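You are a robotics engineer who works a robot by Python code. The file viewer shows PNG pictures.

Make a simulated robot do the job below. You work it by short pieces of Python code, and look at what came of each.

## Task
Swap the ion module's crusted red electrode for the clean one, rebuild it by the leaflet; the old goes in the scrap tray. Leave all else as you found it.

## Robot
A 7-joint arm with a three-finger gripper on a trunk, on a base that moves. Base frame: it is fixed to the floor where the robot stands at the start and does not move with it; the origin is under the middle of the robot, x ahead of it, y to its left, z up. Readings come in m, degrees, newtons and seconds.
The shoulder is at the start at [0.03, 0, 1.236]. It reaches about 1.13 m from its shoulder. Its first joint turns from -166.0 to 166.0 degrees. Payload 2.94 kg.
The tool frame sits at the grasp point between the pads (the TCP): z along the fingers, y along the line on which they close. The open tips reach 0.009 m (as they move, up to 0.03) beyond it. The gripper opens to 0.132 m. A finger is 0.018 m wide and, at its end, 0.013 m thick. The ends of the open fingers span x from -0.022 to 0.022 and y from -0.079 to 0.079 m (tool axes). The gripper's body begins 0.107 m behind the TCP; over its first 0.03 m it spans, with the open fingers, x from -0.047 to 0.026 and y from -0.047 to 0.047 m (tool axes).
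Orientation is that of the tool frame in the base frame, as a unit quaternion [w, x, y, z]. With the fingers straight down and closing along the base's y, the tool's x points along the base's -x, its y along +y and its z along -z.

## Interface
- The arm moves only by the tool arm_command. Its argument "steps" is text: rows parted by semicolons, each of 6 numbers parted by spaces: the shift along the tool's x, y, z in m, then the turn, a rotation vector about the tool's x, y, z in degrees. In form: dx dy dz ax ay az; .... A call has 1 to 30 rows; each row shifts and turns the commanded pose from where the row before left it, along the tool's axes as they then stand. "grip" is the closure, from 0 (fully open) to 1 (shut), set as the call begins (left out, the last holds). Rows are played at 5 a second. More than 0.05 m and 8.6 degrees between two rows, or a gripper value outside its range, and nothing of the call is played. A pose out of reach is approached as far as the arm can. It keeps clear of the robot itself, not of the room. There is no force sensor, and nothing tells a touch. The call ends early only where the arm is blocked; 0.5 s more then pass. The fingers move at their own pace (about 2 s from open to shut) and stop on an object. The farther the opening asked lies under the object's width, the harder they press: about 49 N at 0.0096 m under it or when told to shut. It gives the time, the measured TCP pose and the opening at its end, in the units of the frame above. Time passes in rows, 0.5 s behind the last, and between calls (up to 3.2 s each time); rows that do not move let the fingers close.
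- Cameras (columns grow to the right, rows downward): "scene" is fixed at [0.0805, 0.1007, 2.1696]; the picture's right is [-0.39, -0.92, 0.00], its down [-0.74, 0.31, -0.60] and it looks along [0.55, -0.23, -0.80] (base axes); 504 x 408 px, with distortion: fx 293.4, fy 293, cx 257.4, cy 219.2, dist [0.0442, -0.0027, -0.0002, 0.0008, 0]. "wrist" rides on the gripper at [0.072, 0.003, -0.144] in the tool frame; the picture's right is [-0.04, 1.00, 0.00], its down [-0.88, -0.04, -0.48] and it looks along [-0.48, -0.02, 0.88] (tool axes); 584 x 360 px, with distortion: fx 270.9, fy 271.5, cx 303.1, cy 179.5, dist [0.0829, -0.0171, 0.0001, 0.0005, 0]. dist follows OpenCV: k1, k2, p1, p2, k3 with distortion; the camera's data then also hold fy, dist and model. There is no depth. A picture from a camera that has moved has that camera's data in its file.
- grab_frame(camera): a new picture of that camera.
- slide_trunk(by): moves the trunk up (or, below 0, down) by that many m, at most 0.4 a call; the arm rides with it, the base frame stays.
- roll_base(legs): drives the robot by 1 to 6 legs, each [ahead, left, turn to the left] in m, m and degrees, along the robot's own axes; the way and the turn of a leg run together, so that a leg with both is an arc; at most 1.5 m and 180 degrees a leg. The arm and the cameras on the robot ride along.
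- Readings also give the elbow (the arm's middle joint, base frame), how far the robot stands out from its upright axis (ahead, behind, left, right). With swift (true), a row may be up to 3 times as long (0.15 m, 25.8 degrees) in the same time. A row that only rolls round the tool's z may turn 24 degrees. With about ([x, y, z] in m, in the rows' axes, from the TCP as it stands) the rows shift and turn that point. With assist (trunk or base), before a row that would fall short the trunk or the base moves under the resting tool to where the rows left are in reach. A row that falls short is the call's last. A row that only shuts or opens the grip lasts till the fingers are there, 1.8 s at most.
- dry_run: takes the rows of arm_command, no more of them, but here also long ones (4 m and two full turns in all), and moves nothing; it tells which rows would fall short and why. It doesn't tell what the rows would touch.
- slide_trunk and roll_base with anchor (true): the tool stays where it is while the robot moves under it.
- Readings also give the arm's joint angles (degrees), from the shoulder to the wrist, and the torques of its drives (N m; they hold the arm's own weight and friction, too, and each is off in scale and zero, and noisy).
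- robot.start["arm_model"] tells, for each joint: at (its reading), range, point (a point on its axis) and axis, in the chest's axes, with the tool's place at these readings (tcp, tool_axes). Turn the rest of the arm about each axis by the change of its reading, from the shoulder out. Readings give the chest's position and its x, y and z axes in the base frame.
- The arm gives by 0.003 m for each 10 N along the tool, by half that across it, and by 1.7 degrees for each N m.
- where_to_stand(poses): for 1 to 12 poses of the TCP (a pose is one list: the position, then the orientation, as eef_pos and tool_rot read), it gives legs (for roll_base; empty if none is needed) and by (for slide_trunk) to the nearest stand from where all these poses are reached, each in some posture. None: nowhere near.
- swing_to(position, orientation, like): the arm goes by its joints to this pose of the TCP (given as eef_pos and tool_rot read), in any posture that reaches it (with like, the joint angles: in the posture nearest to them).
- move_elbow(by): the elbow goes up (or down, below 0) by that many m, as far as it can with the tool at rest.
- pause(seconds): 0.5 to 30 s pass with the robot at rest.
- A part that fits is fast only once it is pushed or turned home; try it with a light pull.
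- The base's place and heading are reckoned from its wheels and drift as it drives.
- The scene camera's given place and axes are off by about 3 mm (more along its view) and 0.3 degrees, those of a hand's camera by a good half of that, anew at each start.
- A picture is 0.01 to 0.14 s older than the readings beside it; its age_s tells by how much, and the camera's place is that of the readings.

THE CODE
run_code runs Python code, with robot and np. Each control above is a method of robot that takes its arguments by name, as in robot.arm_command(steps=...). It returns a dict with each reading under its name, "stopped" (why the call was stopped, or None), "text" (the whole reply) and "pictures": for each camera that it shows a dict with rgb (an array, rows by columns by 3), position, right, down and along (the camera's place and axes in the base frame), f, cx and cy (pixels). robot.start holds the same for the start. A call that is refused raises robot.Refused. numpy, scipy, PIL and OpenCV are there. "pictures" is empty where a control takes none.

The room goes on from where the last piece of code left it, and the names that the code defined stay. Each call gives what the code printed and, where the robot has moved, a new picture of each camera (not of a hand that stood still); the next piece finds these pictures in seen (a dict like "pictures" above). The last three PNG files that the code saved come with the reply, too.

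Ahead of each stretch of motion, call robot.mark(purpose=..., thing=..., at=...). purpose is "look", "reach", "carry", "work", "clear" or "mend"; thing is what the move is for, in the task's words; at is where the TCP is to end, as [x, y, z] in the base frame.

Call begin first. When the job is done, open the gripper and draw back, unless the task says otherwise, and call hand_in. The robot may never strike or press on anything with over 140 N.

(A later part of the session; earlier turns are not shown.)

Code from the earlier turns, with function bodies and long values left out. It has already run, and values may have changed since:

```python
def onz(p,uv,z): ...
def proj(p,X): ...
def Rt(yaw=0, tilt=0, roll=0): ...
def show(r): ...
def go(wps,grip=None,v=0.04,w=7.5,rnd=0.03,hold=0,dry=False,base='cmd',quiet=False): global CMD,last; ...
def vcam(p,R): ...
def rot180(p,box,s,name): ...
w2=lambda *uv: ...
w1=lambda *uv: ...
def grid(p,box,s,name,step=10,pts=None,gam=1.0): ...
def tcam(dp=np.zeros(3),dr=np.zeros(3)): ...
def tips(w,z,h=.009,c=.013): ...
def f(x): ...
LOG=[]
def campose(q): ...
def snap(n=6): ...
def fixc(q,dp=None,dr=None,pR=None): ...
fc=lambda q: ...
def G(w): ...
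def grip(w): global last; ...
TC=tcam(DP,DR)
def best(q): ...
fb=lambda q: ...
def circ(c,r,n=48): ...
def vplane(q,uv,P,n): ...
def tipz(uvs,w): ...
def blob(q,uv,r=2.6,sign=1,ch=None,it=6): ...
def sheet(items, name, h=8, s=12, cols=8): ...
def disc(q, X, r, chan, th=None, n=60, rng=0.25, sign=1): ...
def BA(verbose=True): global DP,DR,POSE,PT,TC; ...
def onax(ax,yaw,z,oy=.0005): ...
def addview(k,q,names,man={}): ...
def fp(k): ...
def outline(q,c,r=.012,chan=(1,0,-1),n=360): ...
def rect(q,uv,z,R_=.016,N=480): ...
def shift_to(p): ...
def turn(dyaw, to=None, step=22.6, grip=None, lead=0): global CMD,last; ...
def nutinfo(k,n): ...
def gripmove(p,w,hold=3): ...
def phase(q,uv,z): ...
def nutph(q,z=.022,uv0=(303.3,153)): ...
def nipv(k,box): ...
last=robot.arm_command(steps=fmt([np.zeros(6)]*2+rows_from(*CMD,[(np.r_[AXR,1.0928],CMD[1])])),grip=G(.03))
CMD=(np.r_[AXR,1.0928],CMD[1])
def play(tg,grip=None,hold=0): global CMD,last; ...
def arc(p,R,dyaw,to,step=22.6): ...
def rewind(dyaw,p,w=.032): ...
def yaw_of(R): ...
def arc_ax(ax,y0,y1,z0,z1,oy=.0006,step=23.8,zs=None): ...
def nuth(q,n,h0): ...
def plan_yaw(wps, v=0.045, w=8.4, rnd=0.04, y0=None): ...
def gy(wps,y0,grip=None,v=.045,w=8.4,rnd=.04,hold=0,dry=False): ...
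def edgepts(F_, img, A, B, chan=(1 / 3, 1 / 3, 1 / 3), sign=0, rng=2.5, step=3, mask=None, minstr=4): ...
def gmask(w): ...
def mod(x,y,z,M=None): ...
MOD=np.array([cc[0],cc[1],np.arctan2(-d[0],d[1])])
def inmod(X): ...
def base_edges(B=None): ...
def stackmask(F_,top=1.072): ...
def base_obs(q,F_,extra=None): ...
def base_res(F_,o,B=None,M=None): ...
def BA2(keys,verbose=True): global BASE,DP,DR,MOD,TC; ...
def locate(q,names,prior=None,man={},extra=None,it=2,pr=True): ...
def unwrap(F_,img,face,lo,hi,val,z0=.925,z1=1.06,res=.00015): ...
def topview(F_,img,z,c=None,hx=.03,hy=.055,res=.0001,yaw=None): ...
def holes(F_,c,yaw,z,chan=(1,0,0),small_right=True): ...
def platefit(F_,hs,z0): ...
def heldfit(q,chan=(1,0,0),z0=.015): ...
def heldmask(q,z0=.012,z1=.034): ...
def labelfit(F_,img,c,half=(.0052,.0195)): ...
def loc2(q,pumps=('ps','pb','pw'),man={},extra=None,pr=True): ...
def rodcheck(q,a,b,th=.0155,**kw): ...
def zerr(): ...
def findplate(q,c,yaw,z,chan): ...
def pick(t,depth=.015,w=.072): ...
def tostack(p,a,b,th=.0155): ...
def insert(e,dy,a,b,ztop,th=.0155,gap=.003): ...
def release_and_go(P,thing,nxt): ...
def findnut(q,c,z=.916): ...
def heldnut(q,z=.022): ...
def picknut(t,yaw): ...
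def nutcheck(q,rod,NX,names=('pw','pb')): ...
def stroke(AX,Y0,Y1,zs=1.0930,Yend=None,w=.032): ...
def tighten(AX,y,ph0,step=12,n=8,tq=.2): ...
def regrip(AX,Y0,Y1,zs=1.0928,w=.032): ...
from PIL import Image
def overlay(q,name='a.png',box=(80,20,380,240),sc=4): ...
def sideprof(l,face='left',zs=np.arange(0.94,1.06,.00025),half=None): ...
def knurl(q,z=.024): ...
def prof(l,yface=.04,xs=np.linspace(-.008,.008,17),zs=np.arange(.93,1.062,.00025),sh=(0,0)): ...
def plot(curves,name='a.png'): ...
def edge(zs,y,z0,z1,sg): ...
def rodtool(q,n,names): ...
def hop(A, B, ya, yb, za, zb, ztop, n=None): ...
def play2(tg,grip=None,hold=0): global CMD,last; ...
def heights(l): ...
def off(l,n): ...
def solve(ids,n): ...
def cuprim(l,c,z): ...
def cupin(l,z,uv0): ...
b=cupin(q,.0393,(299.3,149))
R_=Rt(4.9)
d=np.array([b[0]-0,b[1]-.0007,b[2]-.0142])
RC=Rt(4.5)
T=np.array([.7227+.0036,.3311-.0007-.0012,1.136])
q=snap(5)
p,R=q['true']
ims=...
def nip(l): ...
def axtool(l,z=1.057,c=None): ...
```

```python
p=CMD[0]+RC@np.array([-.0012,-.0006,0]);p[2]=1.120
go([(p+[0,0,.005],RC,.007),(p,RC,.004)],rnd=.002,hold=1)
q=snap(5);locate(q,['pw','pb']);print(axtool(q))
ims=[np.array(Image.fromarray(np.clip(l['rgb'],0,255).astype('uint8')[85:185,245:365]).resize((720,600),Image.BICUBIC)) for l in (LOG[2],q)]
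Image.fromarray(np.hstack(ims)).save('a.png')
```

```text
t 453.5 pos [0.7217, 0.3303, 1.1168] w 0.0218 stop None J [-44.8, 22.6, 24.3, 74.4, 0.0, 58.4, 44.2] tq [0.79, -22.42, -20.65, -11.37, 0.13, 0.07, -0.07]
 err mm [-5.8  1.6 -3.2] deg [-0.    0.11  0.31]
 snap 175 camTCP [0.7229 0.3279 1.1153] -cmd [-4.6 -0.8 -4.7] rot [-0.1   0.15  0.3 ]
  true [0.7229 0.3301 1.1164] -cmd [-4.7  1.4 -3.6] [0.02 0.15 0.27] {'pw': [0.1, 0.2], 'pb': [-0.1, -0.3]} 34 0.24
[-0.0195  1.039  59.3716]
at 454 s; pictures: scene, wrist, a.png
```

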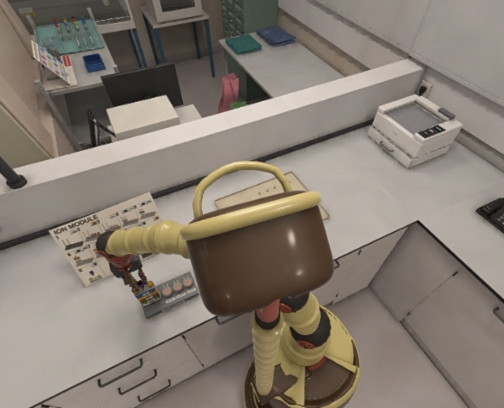

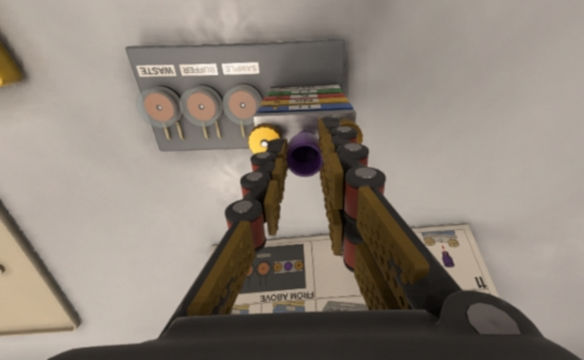

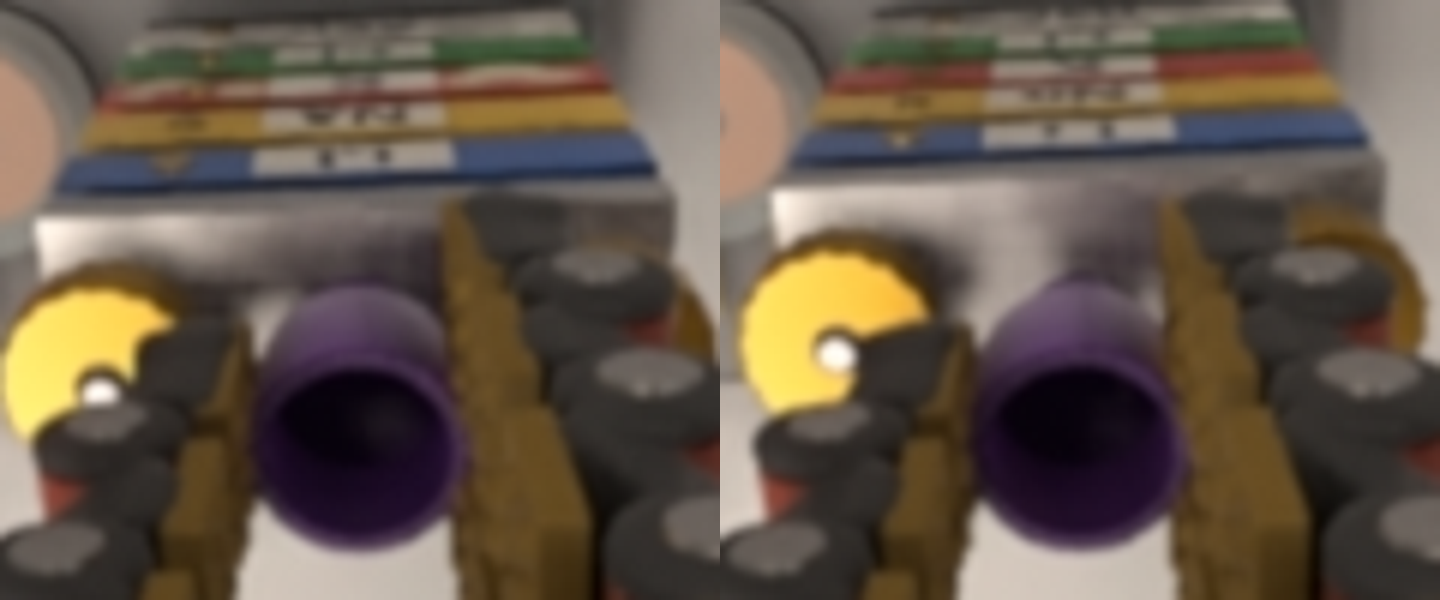

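```python
p=CMD[0]+RC@np.array([.0008,.0006,0])
play([(np.r_[p[:2],z],RC) for z in (1.119,1.118,1.1168,1.1155,1.114)],hold=1)
q=snap(5);locate(q,['pw','pb']);print(axtool(q),last['joint torques']);cupin(q,.0138,(304.6,159.8))
ims=[np.array(Image.fromarray(np.clip(l['rgb'],0,255).astype('uint8')[85:185,245:365]).resize((720,600),Image.BICUBIC)) for l in (LOG[2],q)]
Image.fromarray(np.hstack(ims)).save('a.png')
```

```text
t 454.9 pos [0.7211, 0.3312, 1.1103] w 0.0218 stop None J [-44.9, 22.8, 24.6, 74.6, 0.1, 57.7, 44.3] tq [0.72, -21.8, -20.69, -11.09, 0.04, 0.32, -0.08]
 err mm [-5.6  2.  -3.7] deg [-0.    0.11  0.31]
 snap 176 camTCP [0.7217 0.3299 1.1095] -cmd [-5.   0.6 -4.5] rot [0.04 0.02 0.32]
  true [0.7219 0.3306 1.1105] -cmd [-4.8  1.4 -3.5] [0.05 0.09 0.29] {'pw': [0.1, 0.1], 'pb': [-0.1, -0.2]} 33 0.12
[-0.8941  0.3563 53.4603] [0.72, -21.8, -20.69, -11.09, 0.04, 0.32, -0.08]
  cup mouth [304.2423 161.5305] [-1.5155  0.6042 13.8   ] 21.43
at 455 s; pictures: scene, wrist, a.png
```

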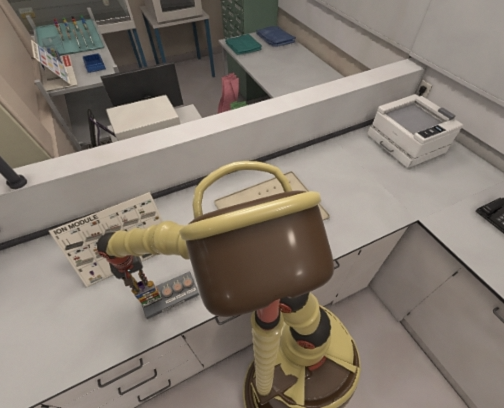

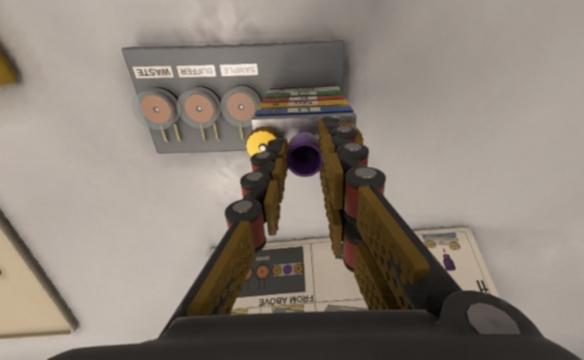

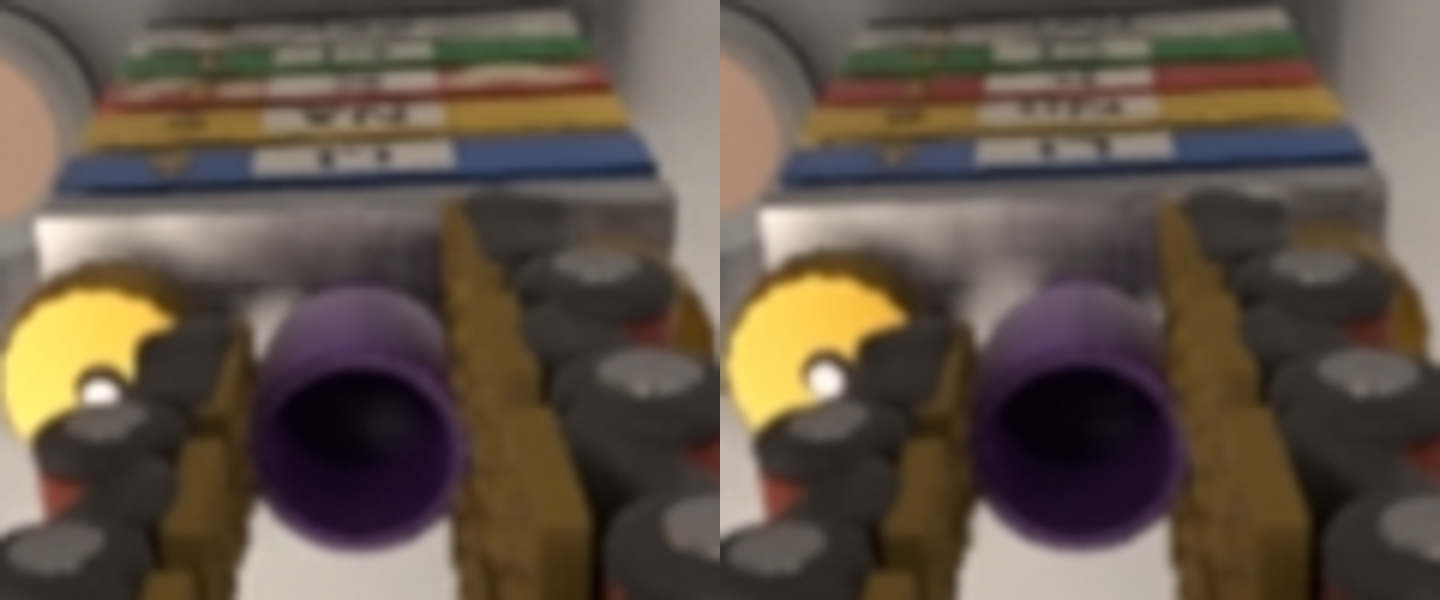

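```python
robot.mark(purpose="work",thing="purple cup",at=[0.7219,0.3306,1.105])
p=CMD[0].copy()
play([(np.r_[p[:2],z],RC) for z in (1.1125,1.111,1.1095,1.108,1.1068,1.106)],hold=1)
q=snap(5);locate(q,['pw','pb']);print(axtool(q),last['joint torques']);cupin(q,.0138,(304.6,159.8))
ims=[np.array(Image.fromarray(np.clip(l['rgb'],0,255).astype('uint8')[85:185,245:365]).resize((720,600),Image.BICUBIC)) for l in (LOG[2],q)]
Image.fromarray(np.hstack(ims)).save('a.png')
```

```text
t 456.4 pos [0.7211, 0.3313, 1.1047] w 0.0218 stop None J [-44.9, 23.0, 24.8, 74.6, 0.0, 57.1, 44.3] tq [2.68, -20.06, -17.41, -9.27, -0.6, 0.9, -0.09]
 err mm [-5.6  2.1 -1.3] deg [0.   0.   0.31]
 snap 177 camTCP [0.7209 0.33   1.1039] -cmd [-5.8  0.8 -2.1] rot [-0.04 -0.07  0.25]
  true [0.7223 0.3308 1.1044] -cmd [-4.4  1.6 -1.6] [ 0.01 -0.01  0.27] {'pw': [0.1, 0.1], 'pb': [-0.1, -0.3]} 31 0.11
[-0.3831  0.2986 47.39  ] [2.68, -20.06, -17.41, -9.27, -0.6, 0.9, -0.09]
  cup mouth [304.2758 161.519 ] [-1.5085  0.6257 13.8   ] 21.42
at 456 s; pictures: scene, wrist, a.png
```

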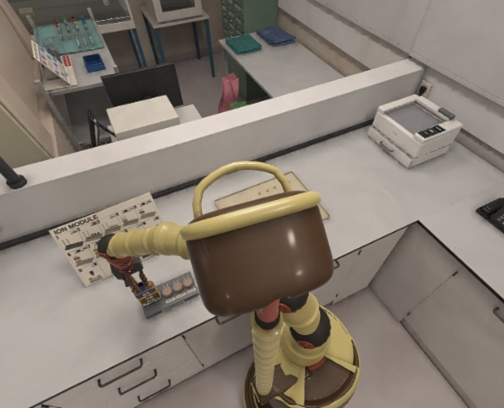

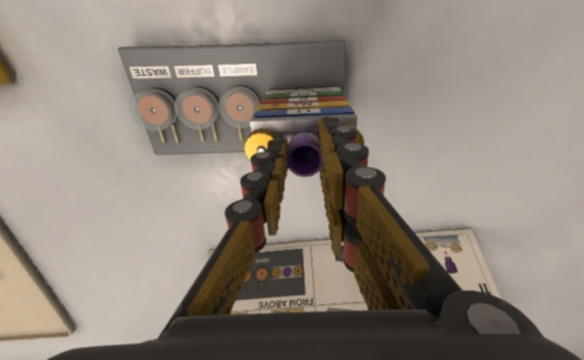

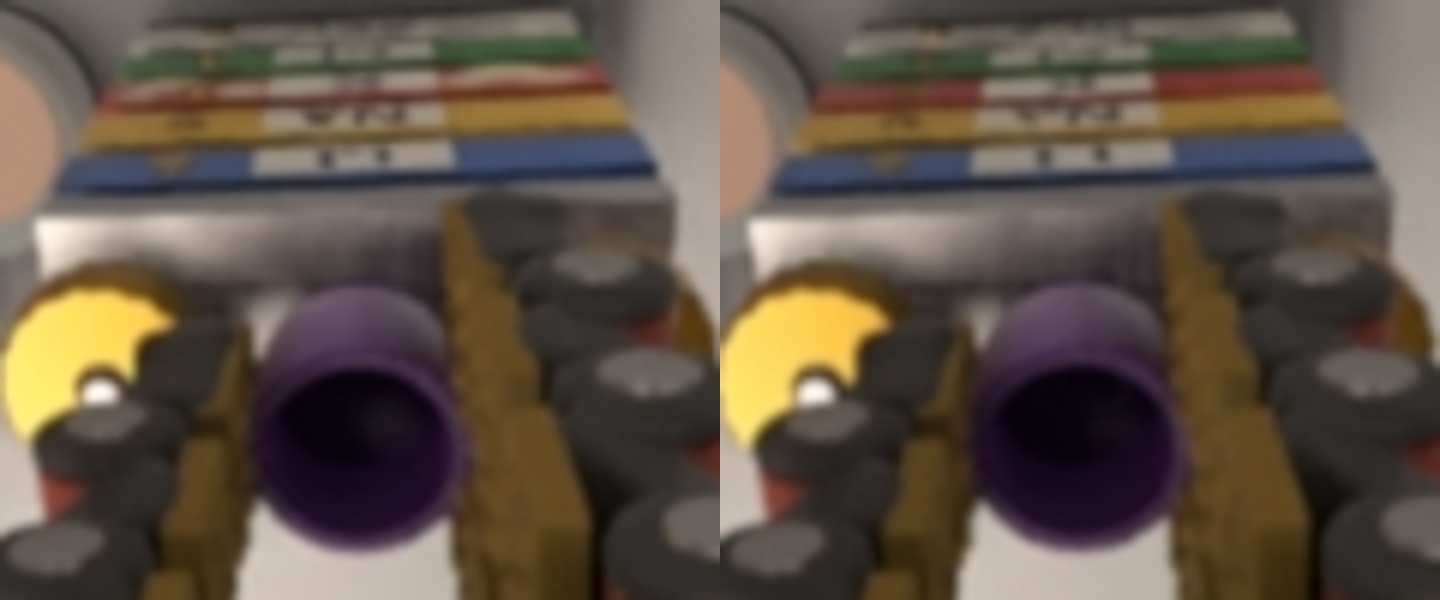

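```python
play([(np.r_[p[:2],z],RC) for z in (1.105,1.104)],hold=1)
q1=snap(4);locate(q1,['pw','pb']);print(axtool(q1),last['joint torques']);cupin(q1,.0138,(304.6,159.8))
play([(np.r_[p[:2],z],RC) for z in (1.106,1.108,1.1095)],hold=1)
q=snap(4);locate(q,['pw','pb']);print(axtool(q),last['joint torques']);cupin(q,.0138,(304.6,159.8))
```

```text
t 457.1 pos [0.7211, 0.3313, 1.1046] w 0.0218 stop None J [-44.9, 23.1, 24.9, 74.6, 0.0, 57.0, 44.3] tq [0.73, -18.35, -16.37, -8.31, -0.15, 0.99, 0.0]
 err mm [-5.6  2.1  0.6] deg [0.11 0.   0.31]
 snap 178 camTCP [0.7208 0.33   1.1039] -cmd [-5.9  0.7 -0.1] rot [ 0.03 -0.16  0.26]
  true [0.7225 0.3307 1.104 ] -cmd [-4.2  1.5 -0. ] [ 0.07 -0.06  0.28] {'pw': [0.1, 0.1], 'pb': [-0.0, -0.3]} 31 0.11
[-0.1838  0.3691 46.9584] [0.73, -18.35, -16.37, -8.31, -0.15, 0.99, 0.0]
  cup mouth [304.2702 161.5281] [-1.5146  0.6219 13.8   ] 21.42
t 458.0 pos [0.7211, 0.3314, 1.1046] w 0.0218 stop None J [-44.9, 22.8, 24.9, 74.9, 0.0, 56.9, 44.3] tq [0.59, -22.47, -20.01, -10.21, -0.21, 1.36, 0.04]
 err mm [-5.6  2.2 -4.9] deg [0.   0.   0.31]
 snap 179 camTCP [0.7209 0.33   1.1039] -cmd [-5.8  0.8 -5.6] rot [ 0.   -0.11  0.27]
  true [0.7222 0.3311 1.1048] -cmd [-4.5  1.9 -4.7] [ 0.05 -0.01  0.28] {'pw': [0.1, 0.2], 'pb': [-0.1, -0.3]} 31 0.11
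[-0.4797 -0.0629 47.8182] [0.59, -22.47, -20.01, -10.21, -0.21, 1.36, 0.04]
  cup mouth [304.3104 161.5441] [-1.5268  0.6468 13.8   ] 21.45
at 458 s; pictures: scene, wrist
```

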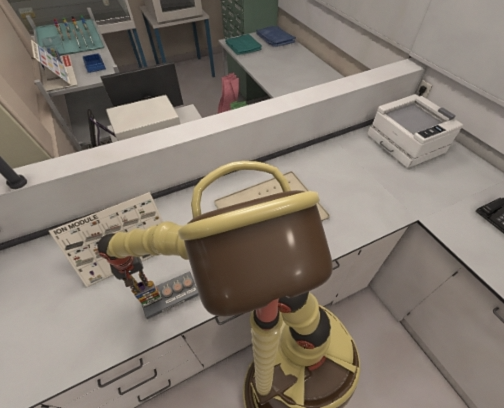

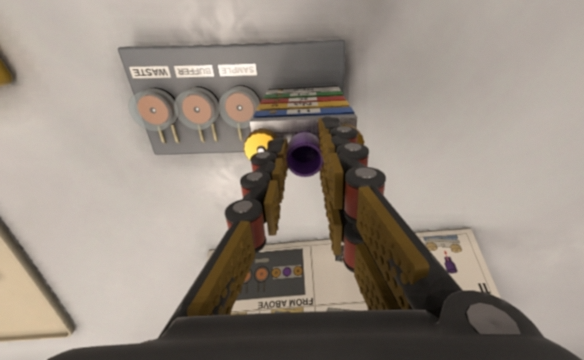

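```python
play([(np.r_[p[:2],z],RC) for z in (1.111,)],hold=1)
q=snap(4);locate(q,['pw','pb']);print(axtool(q),last['joint torques']);cupin(q,.0138,(304.6,159.8))
```

```text
t 458.5 pos [0.7211, 0.3313, 1.1046] w 0.0214 stop None J [-44.8, 22.6, 24.9, 75.0, 0.1, 56.9, 44.2] tq [2.62, -24.67, -22.23, -10.85, -0.44, 1.75, -0.07]
 err mm [-5.6  2.1 -6.4] deg [0.11 0.   0.31]
 snap 180 camTCP [0.7209 0.33   1.1039] -cmd [-5.8  0.7 -7.1] rot [ 0.03 -0.06  0.27]
  true [0.7222 0.3308 1.1046] -cmd [-4.5  1.6 -6.4] [ 0.1  -0.    0.29] {'pw': [0.1, 0.1], 'pb': [-0.0, -0.3]} 32 0.13
[-0.4735  0.1614 47.5687] [2.62, -24.67, -22.23, -10.85, -0.44, 1.75, -0.07]
  cup mouth [304.2804 161.5249] [-1.5127  0.6284 13.8   ] 21.44
at 459 s; pictures: scene, wrist
```

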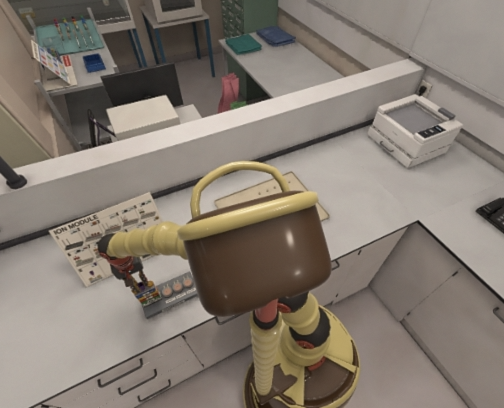

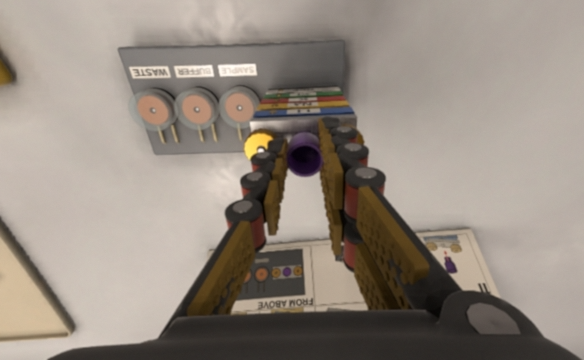

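```python
robot.mark(purpose="clear",thing="purple cup",at=[0.64,0.29,1.20])
play([(np.r_[p[:2],z],RC) for z in (1.109,1.1075)])
grip(.042)
q1=snap(5);locate(q1,['pw','pb']);cupin(q1,.0138,(304.6,159.8));print(axtool(q1))
go([(np.r_[p[:2],1.155],RC,.02)])
go([(np.r_[p[:2]+[-.02,-.01],1.185],RC),(np.array([.645,.29,1.205]),RC)],grip=0,hold=2)
q=snap(8);locate(q,['pw','pb','rodL','rodR'])
c=proj(q['F'],np.r_[MOD[:2],1.01])[0].astype(int);print(c)
ims=[np.array(Image.fromarray(np.clip(l['rgb'],0,255).astype('uint8')[85:195,245:365]).resize((720,660),Image.BICUBIC)) for l in (LOG[1],q1)]
Image.fromarray(np.hstack(ims)).save('a.png')
grid(q,(c[0]-90,c[1]-65,c[0]+60,c[1]+65),8,'b.png')
```

```text
t 459.2 pos [0.721, 0.3313, 1.1046] w 0.0214 stop None J [-44.9, 22.8, 24.9, 74.9, 0.0, 56.9, 44.3] tq [0.81, -21.55, -18.15, -8.91, -0.1, 1.65, -0.02]
 err mm [-5.7  2.1 -2.9] deg [0.11 0.   0.31]
t 460.3 pos [0.7207, 0.3312, 1.1045] w 0.042 stop None J [-44.9, 22.9, 25.0, 74.8, 0.0, 56.9, 44.3] tq [0.83, -22.02, -21.33, -11.42, 0.09, 0.17, -0.08]
 snap 181 camTCP [0.7214 0.3294 1.1043] -cmd [-5.3  0.1 -3.2] rot [-0.07 -0.17  0.32]
  true [0.7212 0.3302 1.1043] -cmd [-5.5  1.  -3.2] [ 0.01 -0.03  0.28] {'pw': [0.1, 0.2], 'pb': [-0.1, -0.3]} 25 0.1
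  cup mouth [306.7462 163.2897] [-2.8075  2.1372 13.8   ] 21.52
[-1.4563  0.7992 47.2867]
t 461.4 pos [0.7199, 0.3302, 1.1511] w 0.042 stop None J [-44.9, 21.2, 22.7, 73.9, 0.0, 61.8, 44.4] tq [-0.18, -21.66, -21.01, -11.93, -0.01, 0.24, -0.01]
 err mm [-6.8  1.  -3.9] deg [0.11 0.   0.31]
t 462.9 pos [0.6377, 0.2893, 1.2006] w 0.1303 stop None J [-48.5, 7.7, 24.4, 85.8, -0.2, 61.7, 48.0] tq [0.54, -17.53, -19.1, -12.07, 0.17, 0.07, -0.07]
 err mm [-7.3 -0.7 -4.4] deg [ 0.01 -0.23  0.31]
 snap 182 camTCP [0.6393 0.2883 1.2005] -cmd [-5.7 -1.7 -4.5] rot [-0.15 -0.31  0.4 ]
  true [0.6392 0.2896 1.2   ] -cmd [-5.8 -0.4 -5. ] [-0.14 -0.17  0.33] {'pw': [0.0, 0.2], 'pb': [-0.1, -0.1], 'rodL': [0.1, 0.2], 'rodR': [0.1, -0.3]} 35 0.18
[331 162]
at 463 s; pictures: scene, wrist, a.png, b.png
```

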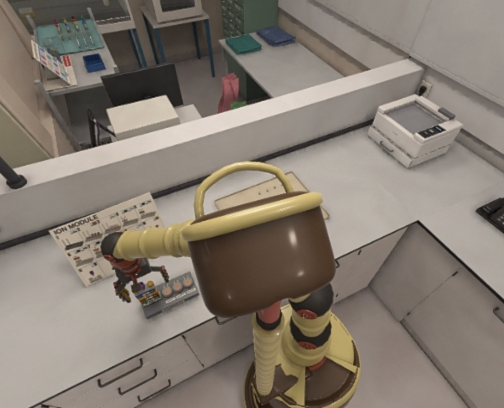

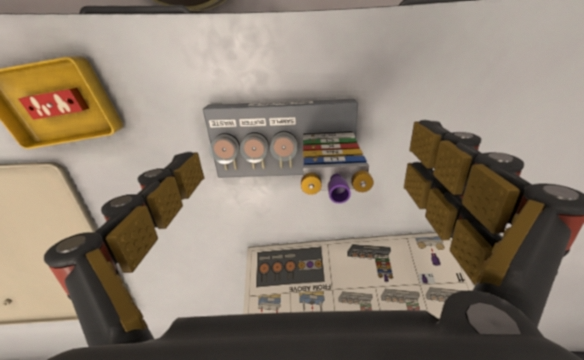

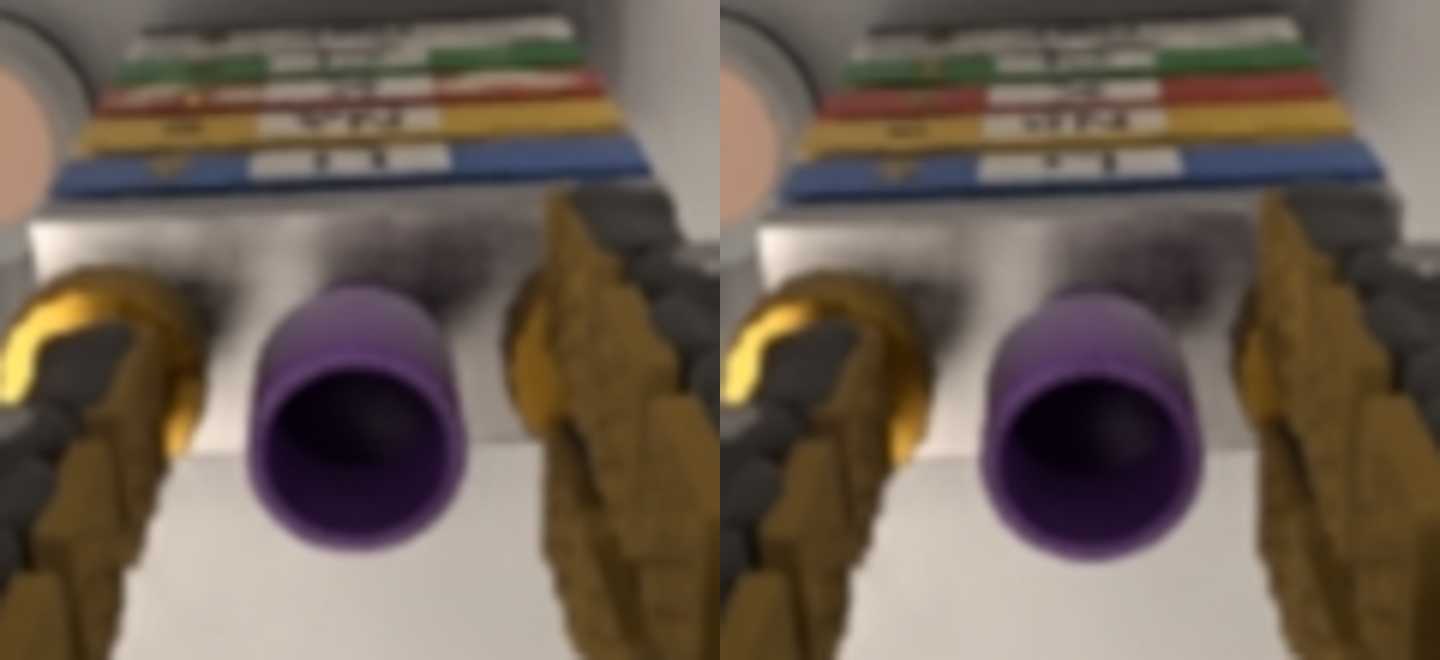

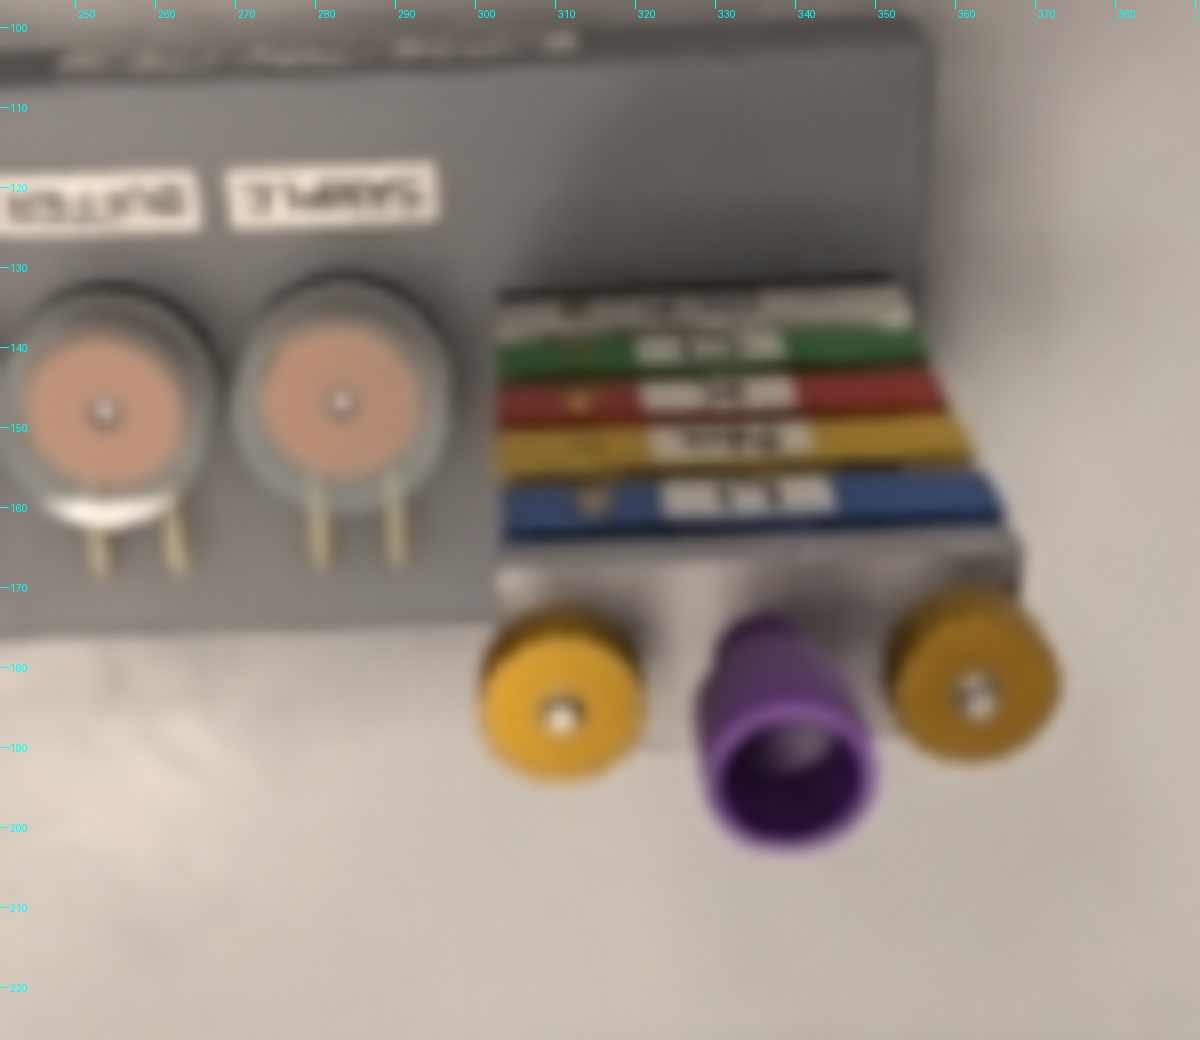

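```python
a=robot.start['pictures']['scene']['rgb'];b=robot.grab_frame(camera='scene')['pictures']['scene']['rgb']
Image.fromarray(np.vstack([np.array(Image.fromarray(np.array(x,dtype='uint8')[130:350,20:400]).resize((1140,660),Image.BICUBIC)) for x in (a,b)])).save('a.png')
grid(q,(0,40,140,160),7,'b.png')
```

```text
at 463 s; pictures: a.png, b.png
```

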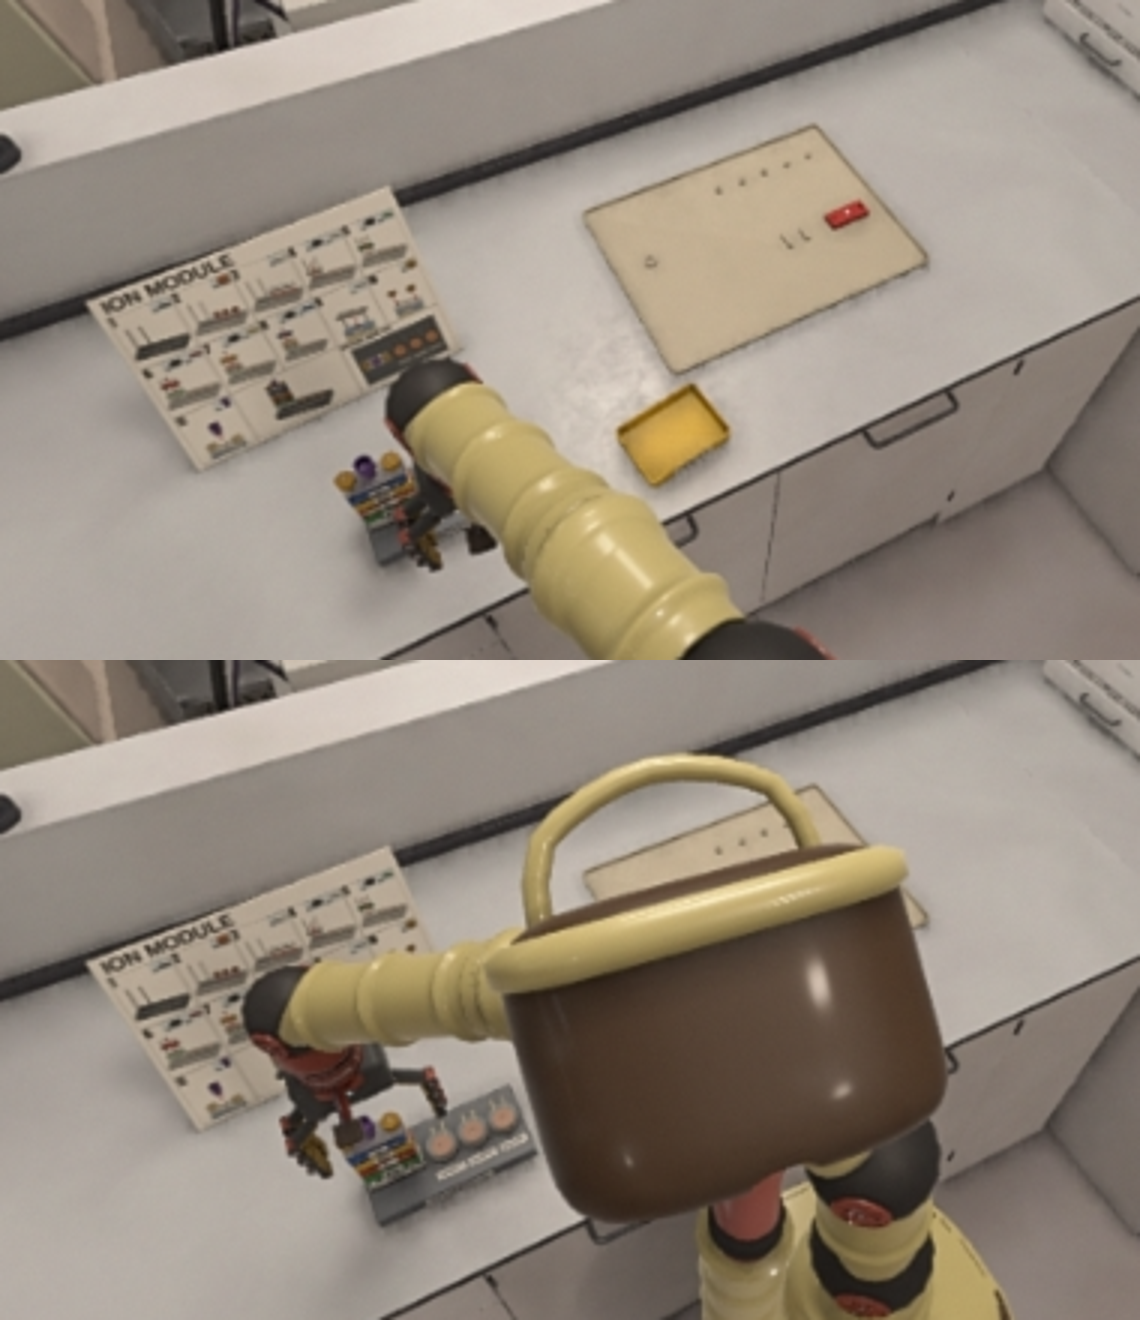

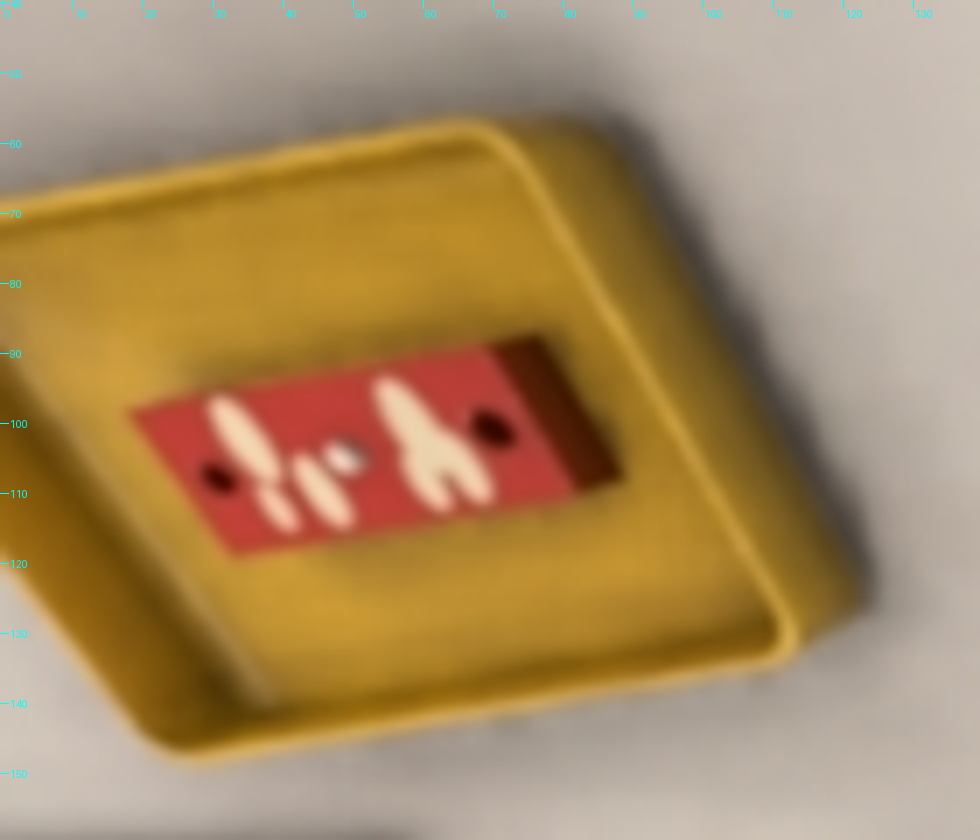

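Request:
hand_in()

```text
Handed in.
```

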